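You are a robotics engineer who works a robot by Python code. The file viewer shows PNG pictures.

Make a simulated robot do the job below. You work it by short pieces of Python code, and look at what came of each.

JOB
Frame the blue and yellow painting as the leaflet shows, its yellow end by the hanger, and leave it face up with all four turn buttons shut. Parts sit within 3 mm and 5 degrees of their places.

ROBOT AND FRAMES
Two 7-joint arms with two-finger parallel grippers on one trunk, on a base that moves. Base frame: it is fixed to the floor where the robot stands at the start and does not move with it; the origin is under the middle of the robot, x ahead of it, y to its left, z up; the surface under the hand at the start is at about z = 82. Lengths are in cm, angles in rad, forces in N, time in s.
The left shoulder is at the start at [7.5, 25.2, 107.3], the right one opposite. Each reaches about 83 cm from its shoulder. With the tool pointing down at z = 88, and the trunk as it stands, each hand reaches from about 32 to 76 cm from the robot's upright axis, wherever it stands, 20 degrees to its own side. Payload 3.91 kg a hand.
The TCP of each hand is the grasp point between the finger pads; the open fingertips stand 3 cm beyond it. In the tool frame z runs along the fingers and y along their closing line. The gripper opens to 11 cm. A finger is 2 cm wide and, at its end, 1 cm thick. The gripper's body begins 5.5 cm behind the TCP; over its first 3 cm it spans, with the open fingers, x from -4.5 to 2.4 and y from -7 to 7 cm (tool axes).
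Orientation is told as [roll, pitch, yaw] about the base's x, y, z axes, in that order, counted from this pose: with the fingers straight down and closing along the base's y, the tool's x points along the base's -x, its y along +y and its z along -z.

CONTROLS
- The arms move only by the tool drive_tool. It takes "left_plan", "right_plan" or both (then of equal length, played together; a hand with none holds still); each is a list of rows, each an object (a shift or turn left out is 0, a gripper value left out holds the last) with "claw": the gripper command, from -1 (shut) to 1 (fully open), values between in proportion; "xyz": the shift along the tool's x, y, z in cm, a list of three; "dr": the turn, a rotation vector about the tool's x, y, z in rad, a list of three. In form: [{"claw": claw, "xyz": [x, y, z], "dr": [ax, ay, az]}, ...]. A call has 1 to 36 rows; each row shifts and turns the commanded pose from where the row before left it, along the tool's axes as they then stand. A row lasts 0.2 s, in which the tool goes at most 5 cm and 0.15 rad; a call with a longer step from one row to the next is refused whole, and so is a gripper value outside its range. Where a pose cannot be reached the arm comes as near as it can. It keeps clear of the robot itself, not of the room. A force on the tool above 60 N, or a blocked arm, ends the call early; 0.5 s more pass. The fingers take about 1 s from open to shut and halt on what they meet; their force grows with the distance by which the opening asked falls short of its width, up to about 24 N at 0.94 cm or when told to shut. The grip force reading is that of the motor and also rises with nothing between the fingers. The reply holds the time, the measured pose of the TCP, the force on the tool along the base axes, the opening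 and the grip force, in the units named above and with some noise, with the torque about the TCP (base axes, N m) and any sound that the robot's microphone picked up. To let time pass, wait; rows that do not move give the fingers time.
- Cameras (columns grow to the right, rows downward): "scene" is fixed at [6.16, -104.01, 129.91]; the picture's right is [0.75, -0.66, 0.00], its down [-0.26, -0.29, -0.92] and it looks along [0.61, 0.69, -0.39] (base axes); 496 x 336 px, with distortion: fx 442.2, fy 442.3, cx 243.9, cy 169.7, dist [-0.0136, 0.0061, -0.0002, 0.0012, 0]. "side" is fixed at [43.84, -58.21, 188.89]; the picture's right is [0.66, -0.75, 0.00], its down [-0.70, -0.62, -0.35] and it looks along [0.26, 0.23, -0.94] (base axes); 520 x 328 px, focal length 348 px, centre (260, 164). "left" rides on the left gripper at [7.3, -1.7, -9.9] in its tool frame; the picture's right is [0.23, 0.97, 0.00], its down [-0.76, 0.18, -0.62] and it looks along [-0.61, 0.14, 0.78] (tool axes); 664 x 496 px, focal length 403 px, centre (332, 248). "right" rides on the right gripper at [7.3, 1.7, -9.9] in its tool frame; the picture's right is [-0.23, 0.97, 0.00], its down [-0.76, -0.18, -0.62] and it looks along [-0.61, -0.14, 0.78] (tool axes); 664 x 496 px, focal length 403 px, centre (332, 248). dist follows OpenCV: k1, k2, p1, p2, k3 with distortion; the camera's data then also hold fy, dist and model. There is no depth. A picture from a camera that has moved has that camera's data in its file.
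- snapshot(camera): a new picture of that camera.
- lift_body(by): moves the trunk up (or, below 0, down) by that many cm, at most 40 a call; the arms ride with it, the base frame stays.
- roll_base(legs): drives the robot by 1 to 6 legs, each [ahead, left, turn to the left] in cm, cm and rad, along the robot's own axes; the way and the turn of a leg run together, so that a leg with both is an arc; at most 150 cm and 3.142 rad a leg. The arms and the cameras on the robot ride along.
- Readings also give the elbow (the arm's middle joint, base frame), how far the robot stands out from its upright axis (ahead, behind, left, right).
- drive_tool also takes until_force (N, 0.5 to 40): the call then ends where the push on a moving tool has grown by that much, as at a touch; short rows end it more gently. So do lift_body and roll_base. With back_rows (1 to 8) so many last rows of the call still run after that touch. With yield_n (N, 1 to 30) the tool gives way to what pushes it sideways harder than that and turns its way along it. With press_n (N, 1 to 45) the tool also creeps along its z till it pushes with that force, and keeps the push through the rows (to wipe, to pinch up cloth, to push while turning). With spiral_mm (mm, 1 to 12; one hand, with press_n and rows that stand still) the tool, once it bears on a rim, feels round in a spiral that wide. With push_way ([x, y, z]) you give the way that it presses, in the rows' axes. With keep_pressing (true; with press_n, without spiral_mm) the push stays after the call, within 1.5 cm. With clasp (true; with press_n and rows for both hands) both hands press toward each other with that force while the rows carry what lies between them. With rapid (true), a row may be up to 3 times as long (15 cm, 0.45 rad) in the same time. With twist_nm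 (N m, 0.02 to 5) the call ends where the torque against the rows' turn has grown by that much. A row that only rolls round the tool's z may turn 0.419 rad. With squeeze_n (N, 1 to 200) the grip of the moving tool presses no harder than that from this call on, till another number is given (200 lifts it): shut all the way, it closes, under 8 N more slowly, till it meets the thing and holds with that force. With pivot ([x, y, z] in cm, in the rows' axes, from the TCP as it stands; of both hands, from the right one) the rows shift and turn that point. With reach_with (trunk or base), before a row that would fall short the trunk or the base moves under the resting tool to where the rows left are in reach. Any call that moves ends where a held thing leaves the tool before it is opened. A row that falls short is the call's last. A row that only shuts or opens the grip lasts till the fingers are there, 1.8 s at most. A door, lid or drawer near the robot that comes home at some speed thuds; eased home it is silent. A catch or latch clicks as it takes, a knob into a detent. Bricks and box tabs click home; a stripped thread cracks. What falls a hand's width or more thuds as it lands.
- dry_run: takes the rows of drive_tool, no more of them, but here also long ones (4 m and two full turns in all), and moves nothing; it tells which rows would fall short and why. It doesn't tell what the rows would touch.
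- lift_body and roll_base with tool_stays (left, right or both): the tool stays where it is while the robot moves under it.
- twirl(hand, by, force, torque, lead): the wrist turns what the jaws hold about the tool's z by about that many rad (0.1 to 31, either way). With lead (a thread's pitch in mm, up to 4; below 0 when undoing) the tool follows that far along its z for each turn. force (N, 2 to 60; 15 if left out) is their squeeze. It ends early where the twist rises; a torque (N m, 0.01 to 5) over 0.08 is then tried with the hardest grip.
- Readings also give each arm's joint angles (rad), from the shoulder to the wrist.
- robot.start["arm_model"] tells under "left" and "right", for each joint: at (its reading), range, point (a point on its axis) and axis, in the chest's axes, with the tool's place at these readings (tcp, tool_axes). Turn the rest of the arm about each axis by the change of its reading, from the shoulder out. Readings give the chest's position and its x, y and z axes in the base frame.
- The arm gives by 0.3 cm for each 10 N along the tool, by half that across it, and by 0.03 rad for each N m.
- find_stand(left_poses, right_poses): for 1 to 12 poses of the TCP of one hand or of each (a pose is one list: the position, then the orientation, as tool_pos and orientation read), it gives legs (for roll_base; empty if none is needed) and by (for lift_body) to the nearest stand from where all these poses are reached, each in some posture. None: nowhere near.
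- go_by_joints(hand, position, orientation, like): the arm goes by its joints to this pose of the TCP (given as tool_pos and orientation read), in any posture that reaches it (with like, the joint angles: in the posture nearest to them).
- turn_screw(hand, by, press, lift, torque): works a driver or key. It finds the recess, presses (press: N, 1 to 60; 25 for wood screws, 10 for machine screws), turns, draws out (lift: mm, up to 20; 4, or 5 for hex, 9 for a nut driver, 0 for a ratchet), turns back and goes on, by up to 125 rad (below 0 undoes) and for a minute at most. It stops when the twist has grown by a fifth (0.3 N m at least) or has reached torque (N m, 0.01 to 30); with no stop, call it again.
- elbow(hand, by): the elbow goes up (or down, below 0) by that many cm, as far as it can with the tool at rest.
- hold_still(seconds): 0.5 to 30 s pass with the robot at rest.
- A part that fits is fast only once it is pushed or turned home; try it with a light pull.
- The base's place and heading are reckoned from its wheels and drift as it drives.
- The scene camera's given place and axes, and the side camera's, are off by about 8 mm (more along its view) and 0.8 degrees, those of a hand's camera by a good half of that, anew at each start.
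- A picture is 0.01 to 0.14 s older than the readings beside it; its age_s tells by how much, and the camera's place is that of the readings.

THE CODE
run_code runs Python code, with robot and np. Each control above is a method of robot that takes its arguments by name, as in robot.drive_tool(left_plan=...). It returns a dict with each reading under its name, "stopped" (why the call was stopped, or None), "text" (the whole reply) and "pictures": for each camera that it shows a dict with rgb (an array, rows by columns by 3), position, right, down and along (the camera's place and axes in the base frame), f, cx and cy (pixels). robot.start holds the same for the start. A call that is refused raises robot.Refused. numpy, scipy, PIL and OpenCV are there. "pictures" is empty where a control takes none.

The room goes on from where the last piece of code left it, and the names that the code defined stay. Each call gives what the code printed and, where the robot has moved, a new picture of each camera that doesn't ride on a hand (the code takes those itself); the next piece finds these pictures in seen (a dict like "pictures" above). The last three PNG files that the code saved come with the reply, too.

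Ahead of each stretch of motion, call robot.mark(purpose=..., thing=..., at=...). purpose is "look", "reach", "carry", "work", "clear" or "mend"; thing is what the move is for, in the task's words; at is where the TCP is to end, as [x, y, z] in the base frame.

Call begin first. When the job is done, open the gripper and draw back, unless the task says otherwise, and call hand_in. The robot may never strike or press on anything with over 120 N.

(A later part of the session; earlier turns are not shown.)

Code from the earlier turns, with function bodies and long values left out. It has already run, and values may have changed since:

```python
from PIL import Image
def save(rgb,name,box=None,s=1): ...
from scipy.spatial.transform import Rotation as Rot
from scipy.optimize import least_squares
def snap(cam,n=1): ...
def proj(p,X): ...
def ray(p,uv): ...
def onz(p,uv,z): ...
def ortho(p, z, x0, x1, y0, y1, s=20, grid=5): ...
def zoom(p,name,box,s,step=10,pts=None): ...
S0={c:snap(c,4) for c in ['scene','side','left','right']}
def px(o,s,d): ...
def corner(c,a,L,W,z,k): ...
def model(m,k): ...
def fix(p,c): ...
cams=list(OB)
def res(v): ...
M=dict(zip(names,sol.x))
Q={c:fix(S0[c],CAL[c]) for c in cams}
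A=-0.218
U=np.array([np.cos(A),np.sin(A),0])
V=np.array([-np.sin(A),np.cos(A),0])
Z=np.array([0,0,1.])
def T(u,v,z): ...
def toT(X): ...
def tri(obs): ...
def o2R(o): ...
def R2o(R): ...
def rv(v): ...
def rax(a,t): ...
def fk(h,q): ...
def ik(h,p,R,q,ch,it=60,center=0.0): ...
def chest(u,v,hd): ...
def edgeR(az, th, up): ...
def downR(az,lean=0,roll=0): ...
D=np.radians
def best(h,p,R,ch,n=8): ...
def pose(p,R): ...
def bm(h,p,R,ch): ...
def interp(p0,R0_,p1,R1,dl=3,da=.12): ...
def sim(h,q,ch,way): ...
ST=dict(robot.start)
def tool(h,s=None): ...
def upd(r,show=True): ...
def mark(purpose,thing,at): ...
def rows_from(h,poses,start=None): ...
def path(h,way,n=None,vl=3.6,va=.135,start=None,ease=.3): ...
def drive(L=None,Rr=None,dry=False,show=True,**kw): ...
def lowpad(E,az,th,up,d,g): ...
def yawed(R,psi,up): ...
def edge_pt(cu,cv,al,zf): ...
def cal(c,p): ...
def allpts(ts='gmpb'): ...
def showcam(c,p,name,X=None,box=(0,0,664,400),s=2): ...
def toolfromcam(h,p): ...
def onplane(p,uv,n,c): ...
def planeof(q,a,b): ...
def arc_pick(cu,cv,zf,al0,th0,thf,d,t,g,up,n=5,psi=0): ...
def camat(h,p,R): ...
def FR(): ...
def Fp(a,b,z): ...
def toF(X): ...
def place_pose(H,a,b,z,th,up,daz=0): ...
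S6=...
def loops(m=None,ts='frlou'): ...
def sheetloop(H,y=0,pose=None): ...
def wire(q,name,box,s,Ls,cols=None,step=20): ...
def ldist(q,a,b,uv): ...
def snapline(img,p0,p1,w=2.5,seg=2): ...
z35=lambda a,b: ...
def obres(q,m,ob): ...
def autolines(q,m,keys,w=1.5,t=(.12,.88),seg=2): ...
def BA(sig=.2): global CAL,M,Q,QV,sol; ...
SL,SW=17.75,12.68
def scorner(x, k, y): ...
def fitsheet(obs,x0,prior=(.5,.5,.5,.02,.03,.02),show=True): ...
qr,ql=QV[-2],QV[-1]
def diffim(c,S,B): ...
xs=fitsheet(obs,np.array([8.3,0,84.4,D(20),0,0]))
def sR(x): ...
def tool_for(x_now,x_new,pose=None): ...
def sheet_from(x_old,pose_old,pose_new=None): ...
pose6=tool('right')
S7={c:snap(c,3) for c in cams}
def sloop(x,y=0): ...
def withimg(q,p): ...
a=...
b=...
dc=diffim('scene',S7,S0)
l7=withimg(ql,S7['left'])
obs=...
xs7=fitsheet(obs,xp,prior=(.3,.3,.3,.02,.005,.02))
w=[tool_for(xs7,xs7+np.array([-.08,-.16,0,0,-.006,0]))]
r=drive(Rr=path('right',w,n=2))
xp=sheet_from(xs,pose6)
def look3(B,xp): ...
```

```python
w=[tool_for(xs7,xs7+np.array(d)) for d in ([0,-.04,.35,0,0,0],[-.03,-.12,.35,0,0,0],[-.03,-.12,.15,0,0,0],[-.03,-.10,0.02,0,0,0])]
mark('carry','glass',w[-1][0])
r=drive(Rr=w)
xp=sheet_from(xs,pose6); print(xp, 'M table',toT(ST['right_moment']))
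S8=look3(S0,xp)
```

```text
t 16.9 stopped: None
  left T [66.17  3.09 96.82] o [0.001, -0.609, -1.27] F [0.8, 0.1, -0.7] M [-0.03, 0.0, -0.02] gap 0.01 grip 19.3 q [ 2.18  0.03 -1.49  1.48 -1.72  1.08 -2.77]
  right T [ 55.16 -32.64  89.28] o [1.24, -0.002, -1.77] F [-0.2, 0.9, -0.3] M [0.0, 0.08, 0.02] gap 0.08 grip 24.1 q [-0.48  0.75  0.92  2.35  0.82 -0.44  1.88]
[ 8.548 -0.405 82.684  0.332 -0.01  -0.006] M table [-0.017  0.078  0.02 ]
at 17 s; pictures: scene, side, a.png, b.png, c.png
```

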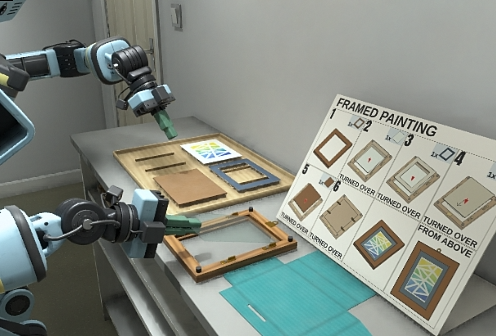

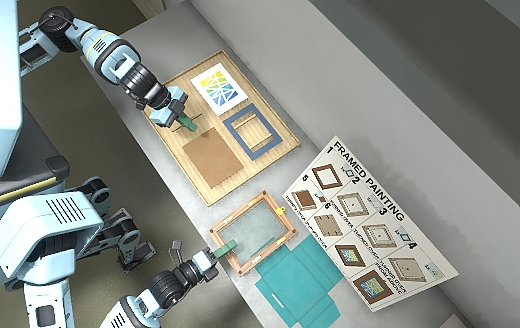

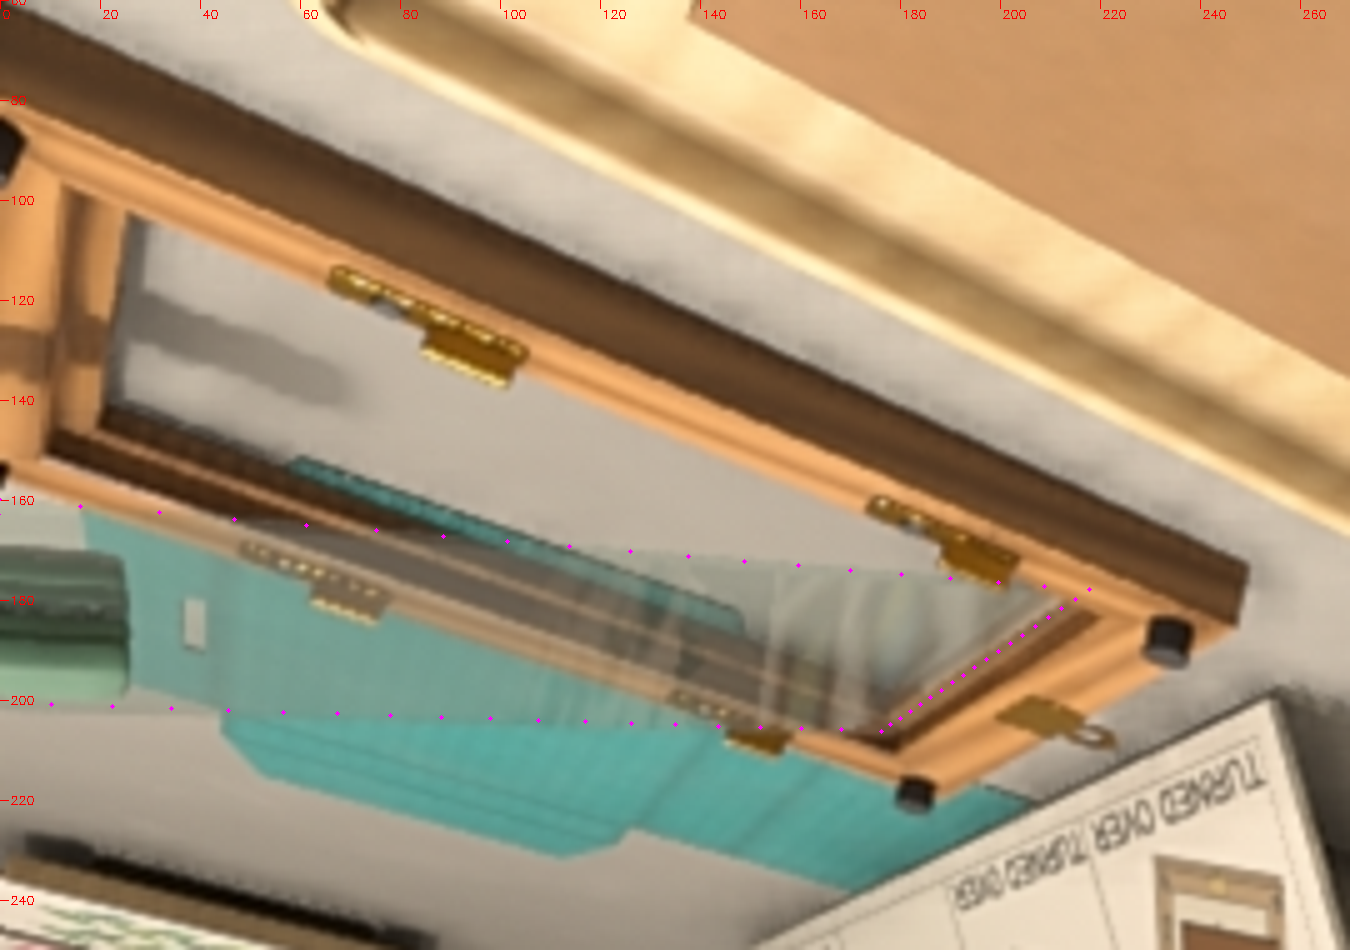

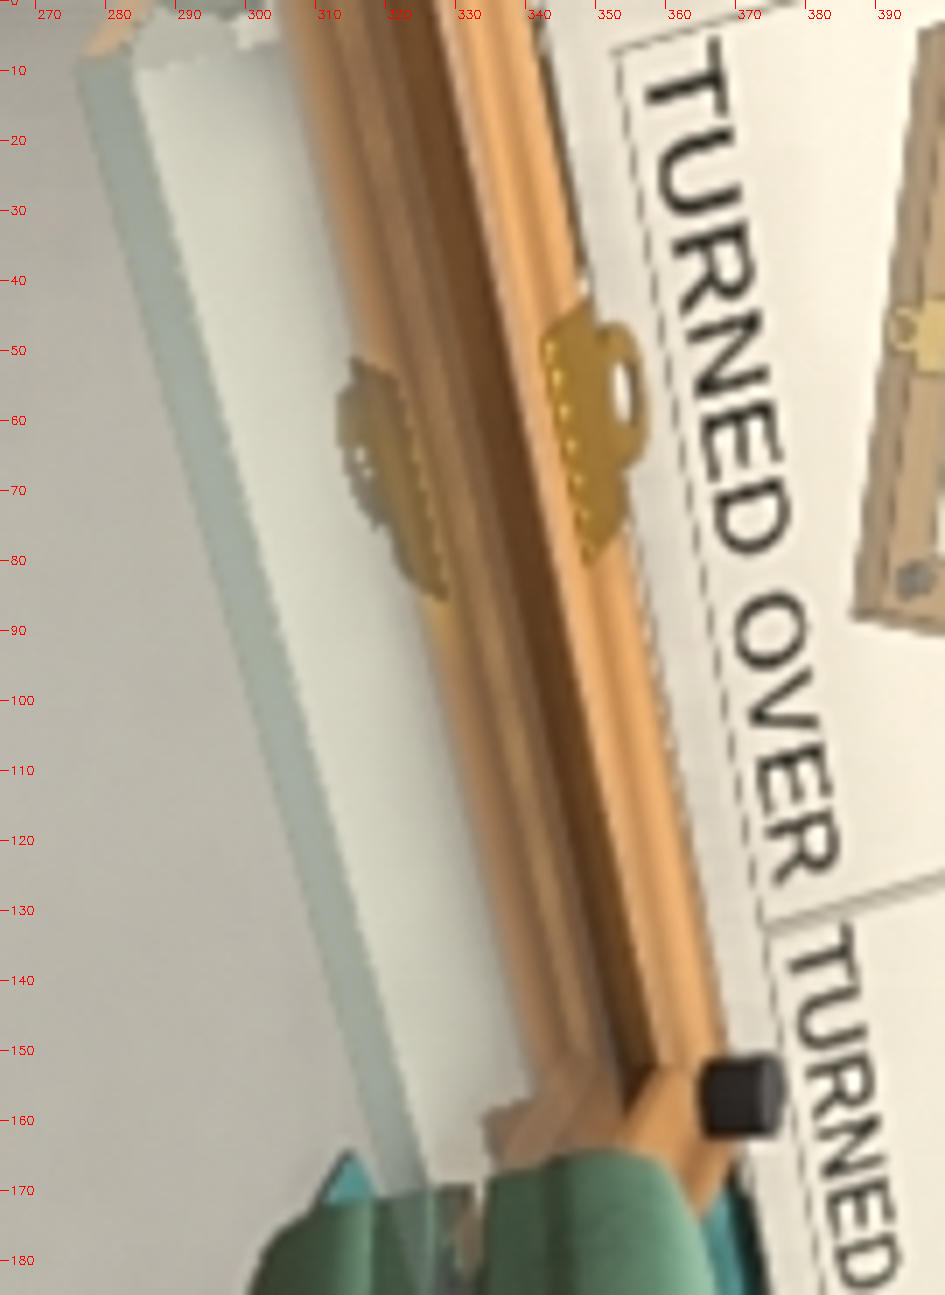

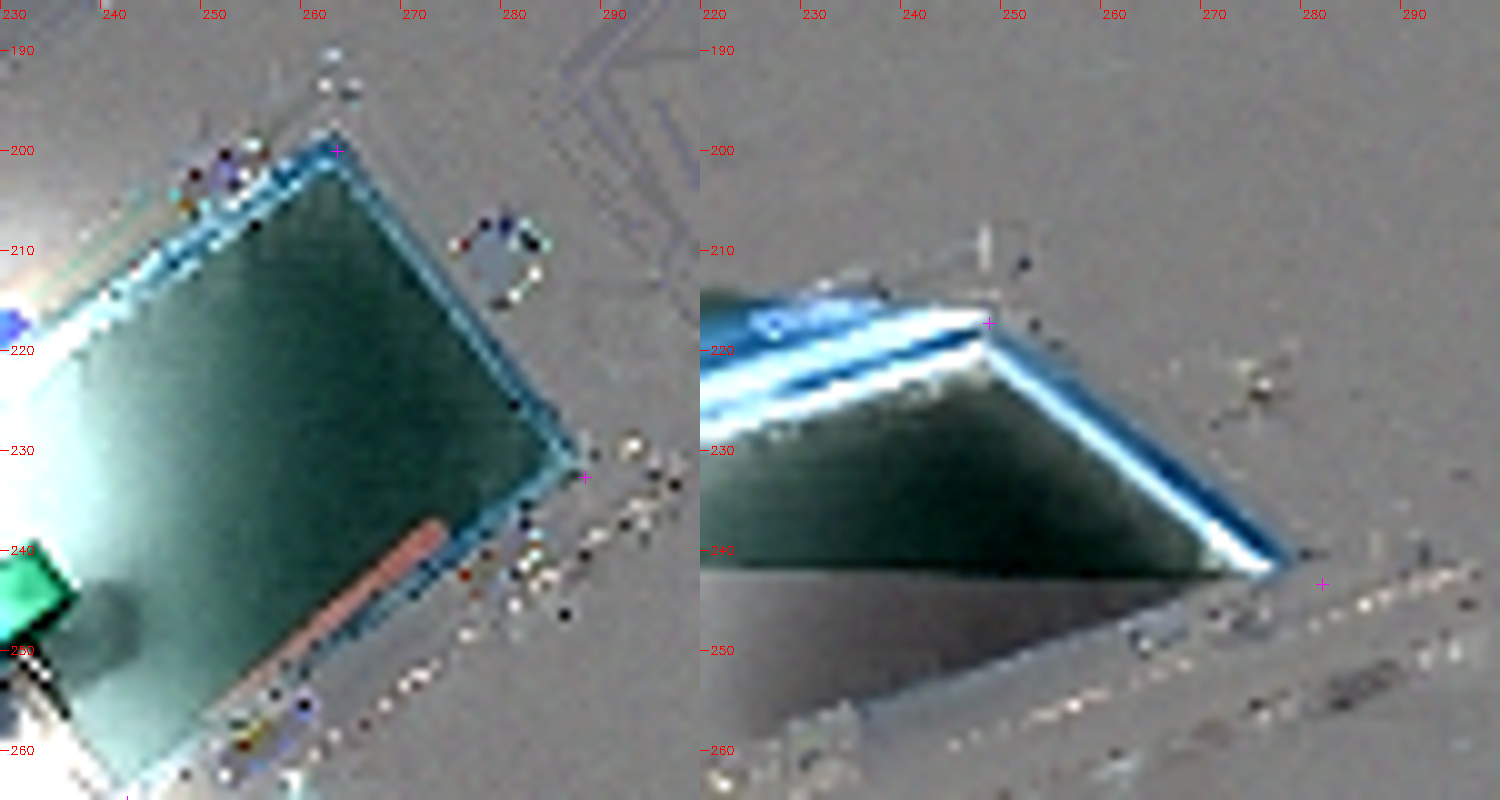

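```python
ds=diffim('side',S8,S0); dc=diffim('scene',S8,S0); l7=withimg(ql,S8['left'])
def pnp(q,ob,sig=(.4,.008),show=True):
    s=least_squares(lambda c:np.r_[obres(fix(q,c),M,ob)/.6,c[:3]/sig[0],c[3:]/sig[1]],np.zeros(6),loss='soft_l1',f_scale=2)
    q2=fix(q,s.x)
    if show: print('pnp shift',toT(q2['position']-q['position']).round(2),s.x[3:].round(4),'rms',np.sqrt(np.mean(s.fun[:-6]**2)).round(2))
    return q2
def moved(qv,p_old,p_new):
    """carry a corrected camera along by the change of its reading"""
    Ro=np.stack([p_old[k] for k in('right','down','along')],1); Rn=np.stack([p_new[k] for k in('right','down','along')],1); dR=Rn@Ro.T
    q=dict(qv); q['position']=p_new['position']+dR@(qv['position']-p_old['position']); q['rgb']=p_new['rgb']
    for k in('right','down','along'): q[k]=dR@qv[k]
    return q
def seglines(q,spec,w):
    o={}
    for k,t in spec.items(): o.update(autolines(q,M,[k],w,t))
    return o
q8=moved(qr,S6['right'],S8['right'])
ob=seglines(q8,{'rN':(.1,.85),'fN':(.15,.8),'oL':(.08,.5)},7); ob.update({'rFR':(358.9,151.8),'rF':[(326.5,2)],'kFR':(374.5,156.5)})
q8=pnp(q8,ob); ob.update(seglines(q8,{'rN':(.1,.85),'fN':(.15,.8),'oL':(.08,.5),'rR':(.05,.22),'lR':(.06,.25),'oR':(.05,.25)},2.5)); q8=pnp(q8,ob)
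obs=[(l7,'L',-.1,snapline(l7['rgb'],(62,164),(95,167),2,1),.6),(l7,'L',-.1,snapline(l7['rgb'],(135,170.5),(178,174),2,1),.6),(l7,'R',.1,snapline(l7['rgb'],(50,203),(135,205.5),2),.6),
 (q8,'NL',.1,(283.2,7.8),1),(q8,'NL',-.1,(275.8,9),1),(q8,'N',.1,[(326,168)],1),(q8,'F',.1,[(321,2),(352.9,153)],.8),
 (Q['side'],'FL',0,(263.2,198.2),.7),(Q['side'],'FR',0,(288.3,231),.7),
 (Q['scene'],'L',.1,snapline(dc,(205,212),(245,216),1,1),.4),(Q['scene'],'R',-.1,snapline(dc,(220,242),(262,242.8),1.2),.4),(Q['scene'],'F',.1,snapline(dc,(252,219),(277,239),.8),.4)]
xs8=fitsheet(obs,xp+[0,.3,0,0,0,0],prior=(.3,.3,.3,.02,.02,.02))
print(toF(sloop(xs8)))
wire(q8,'a.png',(0,0,450,380),3,loops()+[sloop(xs8)])
```

```text
pnp shift [-0.13 -0.13  0.29] [ 0.008 -0.009  0.003] rms 0.55
pnp shift [ 0.04 -0.03 -0.11] [0.001 0.001 0.004] rms 0.82
sheet a,b,z,pitch,yaw,roll [ 8.592 -0.079 82.763  0.334  0.01   0.01 ] sd [0.102 0.104 0.058 0.002 0.006 0.004] 
res [-1.7 -0.6  0.6  0.9 -0.2 -0.4 -0.4  0.4  0.2 -1.3  0.1 -0.4  1.4 -0.1  0.8 -0.5  0.1  1.1  0.6  1.1]
[[-8.222  6.087 88.639]
 [ 8.546  6.261 82.821]
 [ 8.637 -6.418 82.705]
 [-8.131 -6.592 88.523]]
at 17 s; pictures: a.png
```

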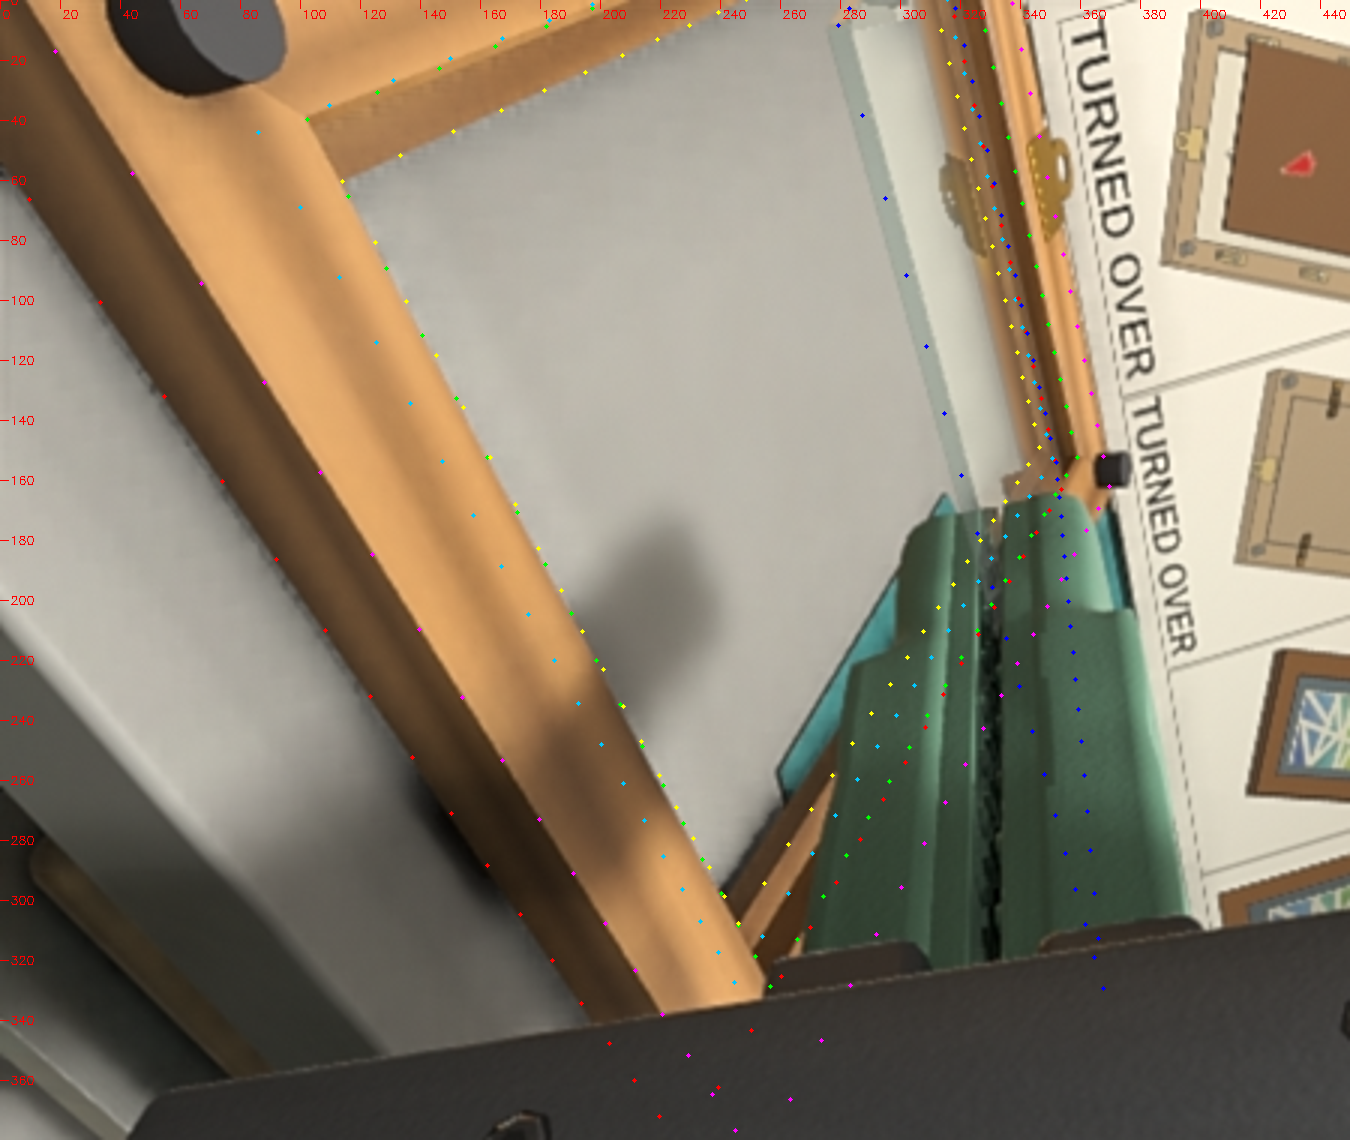

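```python
def release_path(pose,d,t,up,drop,g=2.8,th1=D(48),hE=3.1,n=6):
    p,R=pose; th0=np.arcsin(-R[2,2]); az=np.arctan2(R[1,2],R[0,2])-A; e1=np.cos(az)*U+np.sin(az)*V
    O=p+R@np.array([0,-up*t/2,3-d+SL])-drop*Z; E0=p+R@np.array([0,-up*g/2,3-d]); al0=np.arcsin((E0[2]-O[2])/SL); al1=np.arcsin(hE/SL)
    out=[]
    for s in np.cumsum([.6,1,1.1,1.1,1,.6])/5.4:
        al=al0+(al1-al0)*s; out.append(lowpad(O+SL*(-np.cos(al)*e1+np.sin(al)*Z),az,th0+(th1-th0)*s,up,d,g))
    return out,e1
h=tool_for(xs8,np.array([8.83,-.04,82.68,xs8[3],0.001,0.004]))
rp,e1=release_path(h[:2],1.85,.2,1,.08)
Rp=path('right',[h],n=2)+[(h[0],h[1],2.8)]+rp
mark('carry','glass',Rp[-1][0])
r=drive(Rr=Rp,until_force=8); print(toT(Rp[-1][0]))
S9={c:snap(c,3) for c in cams}
wire(withimg(ql,S9['left']),'a.png',(0,60,270,250),5,[])
save(S9['right']['rgb'],'b.png',(0,0,664,400),2)
zoom(S9['scene'],'c.png',(140,185,310,290),8)
```

```text
t 19.6 stopped: None
  left T [66.16  3.1  96.83] o [0.001, -0.609, -1.27] F [-1.1, 0.2, 0.0] M [0.02, 0.0, 0.0] gap 0.01 grip 19.1 q [ 2.18  0.03 -1.49  1.48 -1.72  1.08 -2.77]
  right T [ 56.12 -32.46  87.79] o [0.733, -0.003, -1.775] F [0.2, -0.4, -0.6] M [0.0, -0.02, -0.02] gap 2.82 grip 0.3 q [-0.57  1.07  1.09  2.3   1.09 -0.96  1.98]
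[ 56.026 -32.426  87.776]
at 20 s; pictures: scene, side, a.png, b.png, c.png
```

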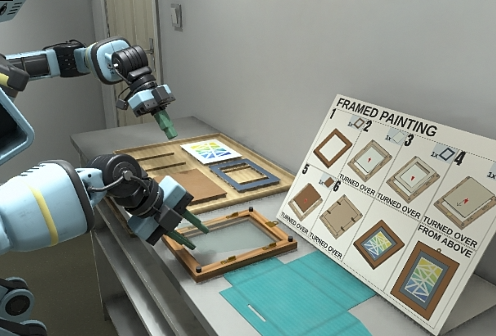

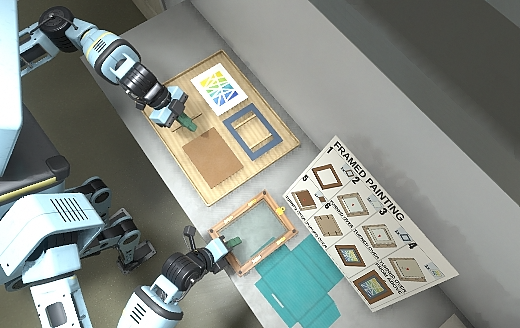

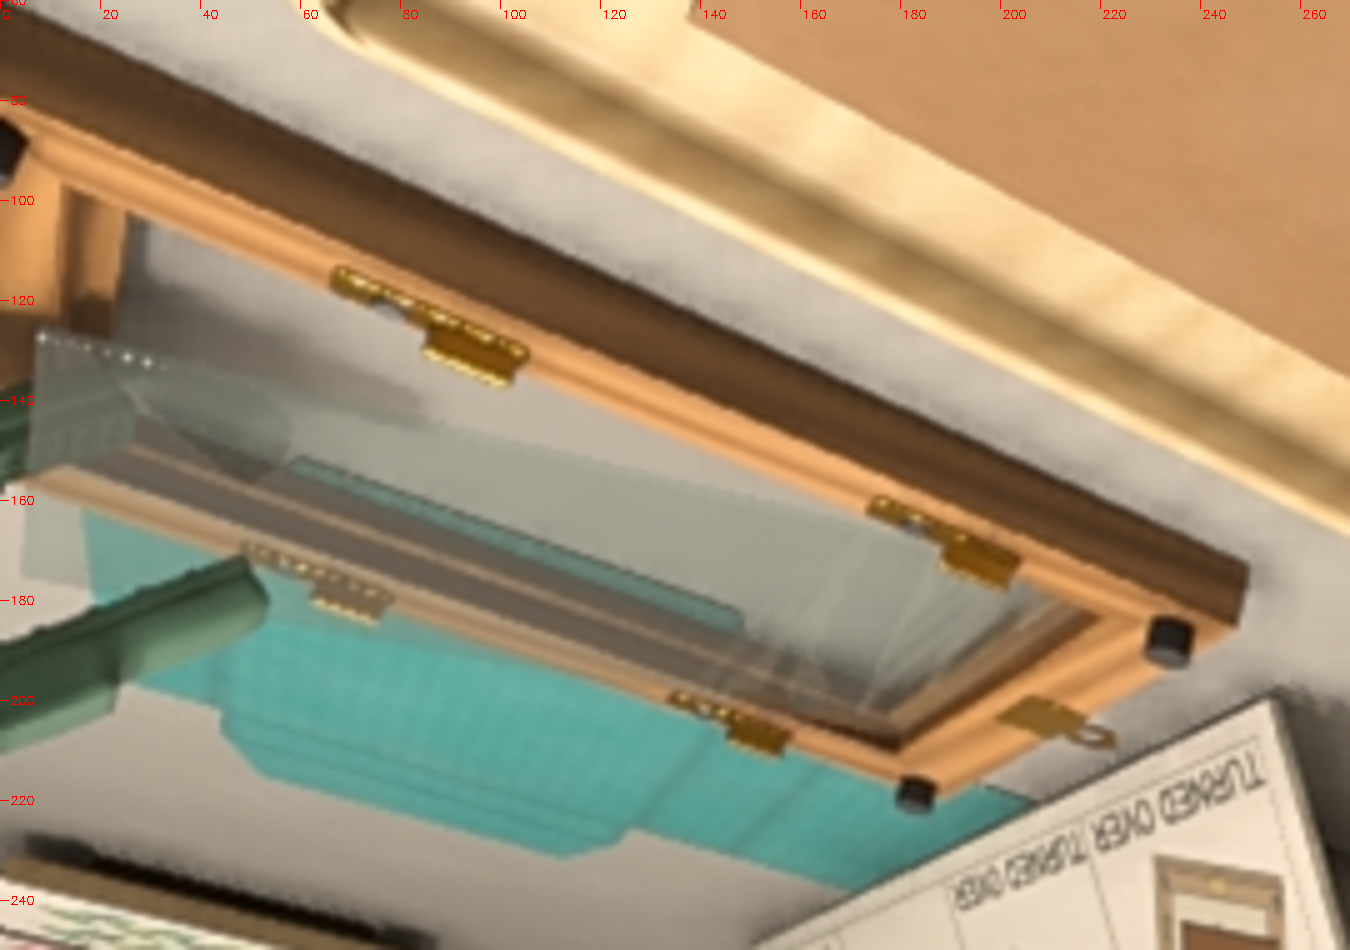

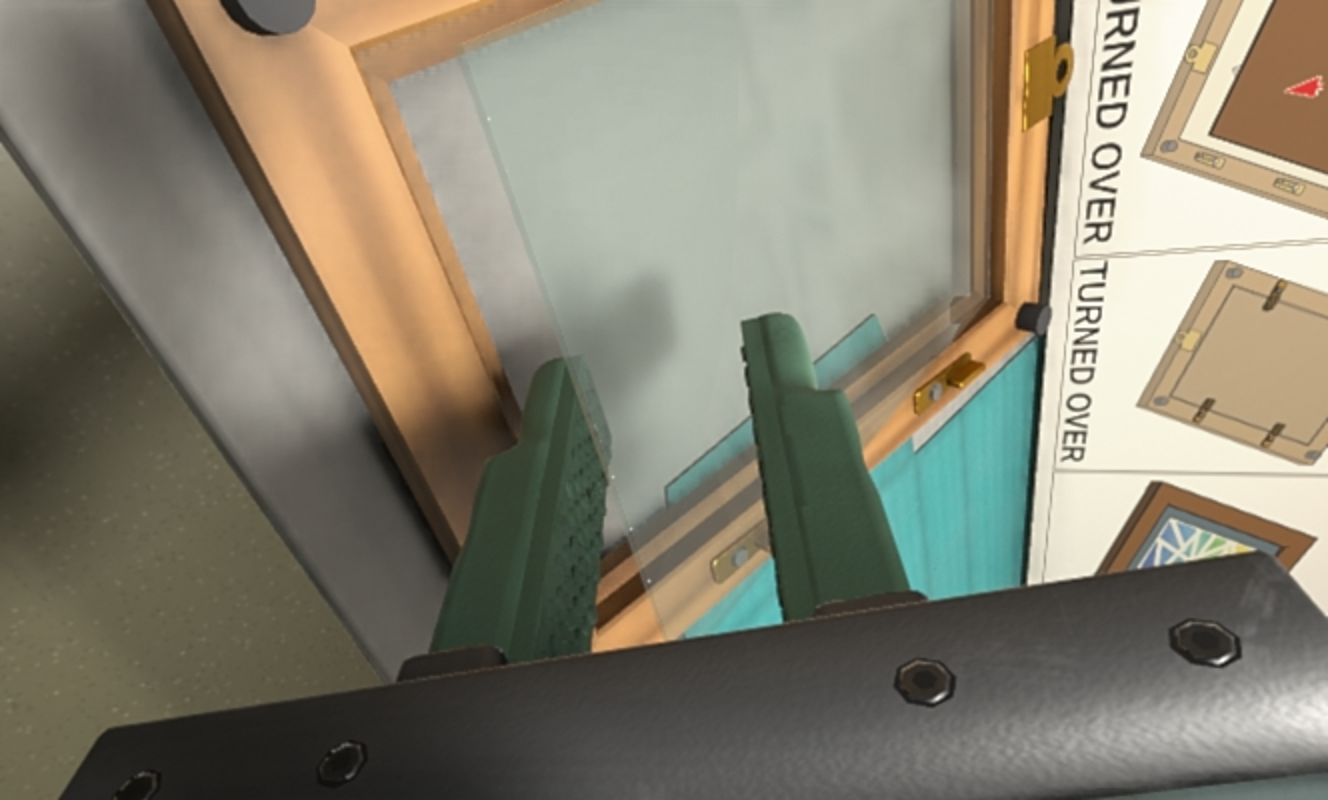

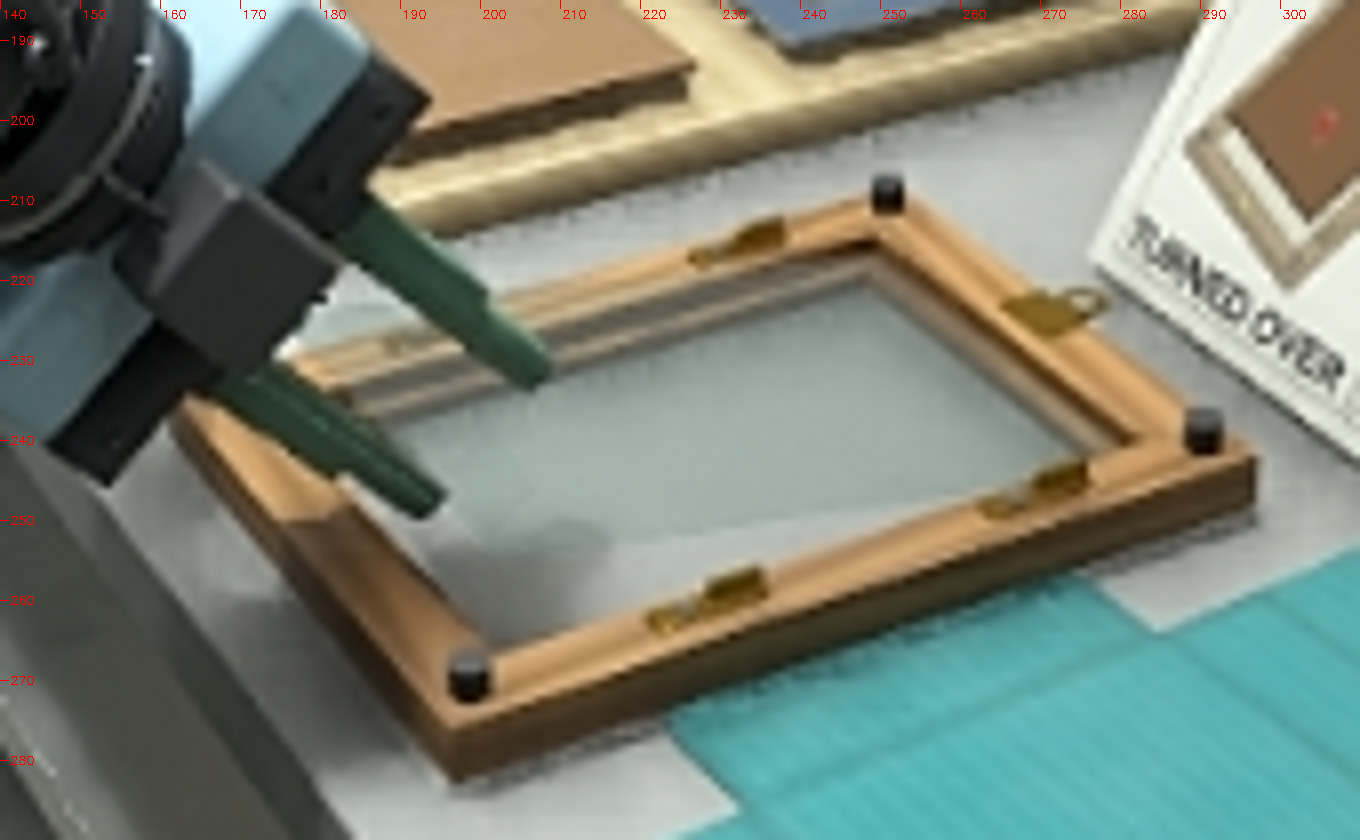

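```python
def rightfit(S,spec,extra={},w=(8,3,2)):
    q=cal('right',S['right'])
    if extra: q=pnp(q,extra,show=False)
    for i,ww in enumerate(w):
        ob=seglines(q,spec,ww); ob.update(extra); q=pnp(q,ob,show=i==len(w)-1)
    print('cam off',toT(q['position']-cal('right',S['right'])['position']).round(2)); return q
q9=rightfit(S9,{'fN':(.12,.7),'oN':(.1,.55),'uN':(.15,.6),'rF':(.45,.95)},{'rNL':(176,24),'oNL':(194.5,41.5),'rFR':(501.5,151.5),'kFR':(522,159)},w=(3,2))
l9=withimg(ql,S9['left']); dc=diffim('scene',S9,S0)
obs=[(l9,'NL',-.1,(7.2,125.7),.7),(l9,'NR',.1,(3.8,175.3),.7),(l9,'L',-.1,snapline(l9['rgb'],(90,146),(165,164),2,1),.6),
(q9,'NL',.1,(232.5,23.5),1),(q9,'N',.1,[(324,290)],1),(q9,'F',.1,snapline(q9['rgb'],(494.5,20),(495.5,140),1.5),.8),
(Q['scene'],'R',-.1,snapline(dc,(218,252.5),(262,246),1.5),.4)]
xs9=fitsheet(obs,np.array([8.8,0,82.6,D(10),0,0]),prior=(.3,.12,.06,.03,.02,.003))
print(toF(sloop(xs9)))
wire(q9,'a.png',(100,0,560,340),3,loops()+[sloop(xs9,.1)])
zoom(q9,'b.png',(440,90,540,220),9)
```

```text
pnp shift [ 0.02 -0.01  0.06] [ 0.    -0.002 -0.001] rms 1.18
cam off [0.02 0.13 0.17]
sheet a,b,z,pitch,yaw,roll [ 8.914 -0.123 82.494  0.186 -0.003  0.   ] sd [0.03  0.066 0.042 0.003 0.004 0.003] 
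res [ 0.4  0.9  0.9  0.6 -0.5 -0.9  0.1 -0.9  2.2 -1.3  0.5  1. ]
[[-8.512  6.261 85.784]
 [ 8.931  6.217 82.494]
 [ 8.898 -6.463 82.493]
 [-8.544 -6.419 85.783]]
at 20 s; pictures: a.png, b.png
```

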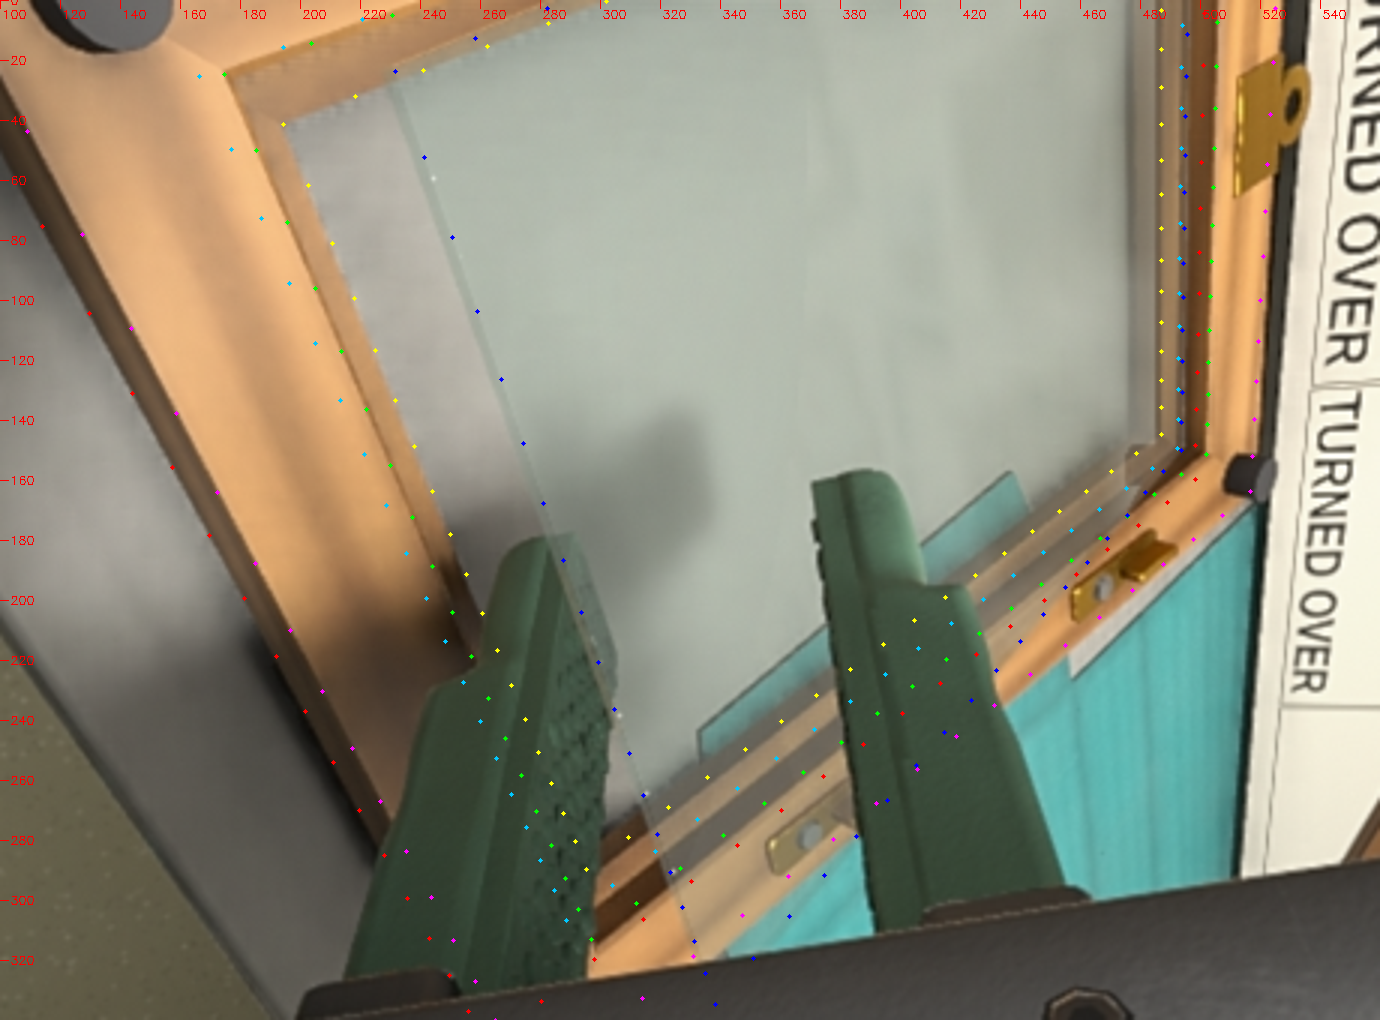

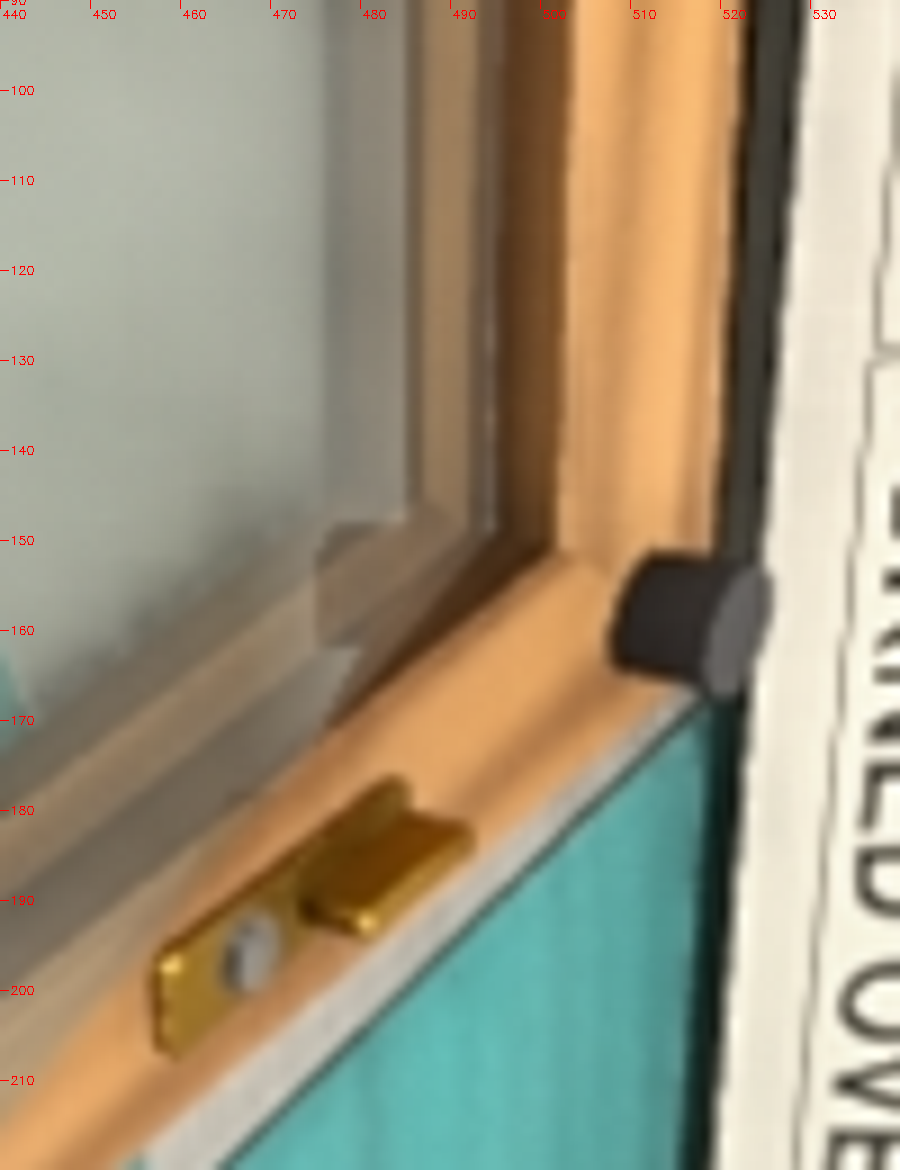

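```python
p,R=tool('right'); c_,e1,e2=FR()
Rp=[(p-a*e1-z*Z+.06*e2,R,2.8) for a,z in[(.06,.3),(.2,.55),(.5,.55),(.85,.55),(1.2,.55),(1.6,.55),(2.1,.5),(2.5,.2)]]
mark('clear','glass',Rp[-1][0])
r=drive(Rr=Rp); print(r['text'].split('chest axes')[1])
S10={c:snap(c,3) for c in cams}
wire(withimg(ql,S10['left']),'a.png',(0,60,270,250),5,[])
save(S10['right']['rgb'],'b.png',(0,0,664,400),2)
zoom(S10['scene'],'c.png',(140,185,310,290),8)
```

```text
t 21.6 stopped: None
  left T [66.16  3.1  96.82] o [0.001, -0.609, -1.27] F [0.5, -0.2, 0.9] M [-0.01, -0.04, -0.02] gap 0.01 grip 18.7 q [ 2.18  0.03 -1.49  1.48 -1.72  1.08 -2.77]
  right T [ 53.6  -32.42  87.3 ] o [0.736, -0.004, -1.774] F [-0.2, 1.1, -1.4] M [-0.03, 0.03, 0.02] gap 2.82 grip 0.0 q [-0.59  0.97  1.11  2.36  1.09 -0.97  1.93]
: [[0.844, -0.1143, -0.524], [0.1342, 0.991, 0.0], [0.5192, -0.0703, 0.8517]]
at 22 s; pictures: scene, side, a.png, b.png, c.png
```

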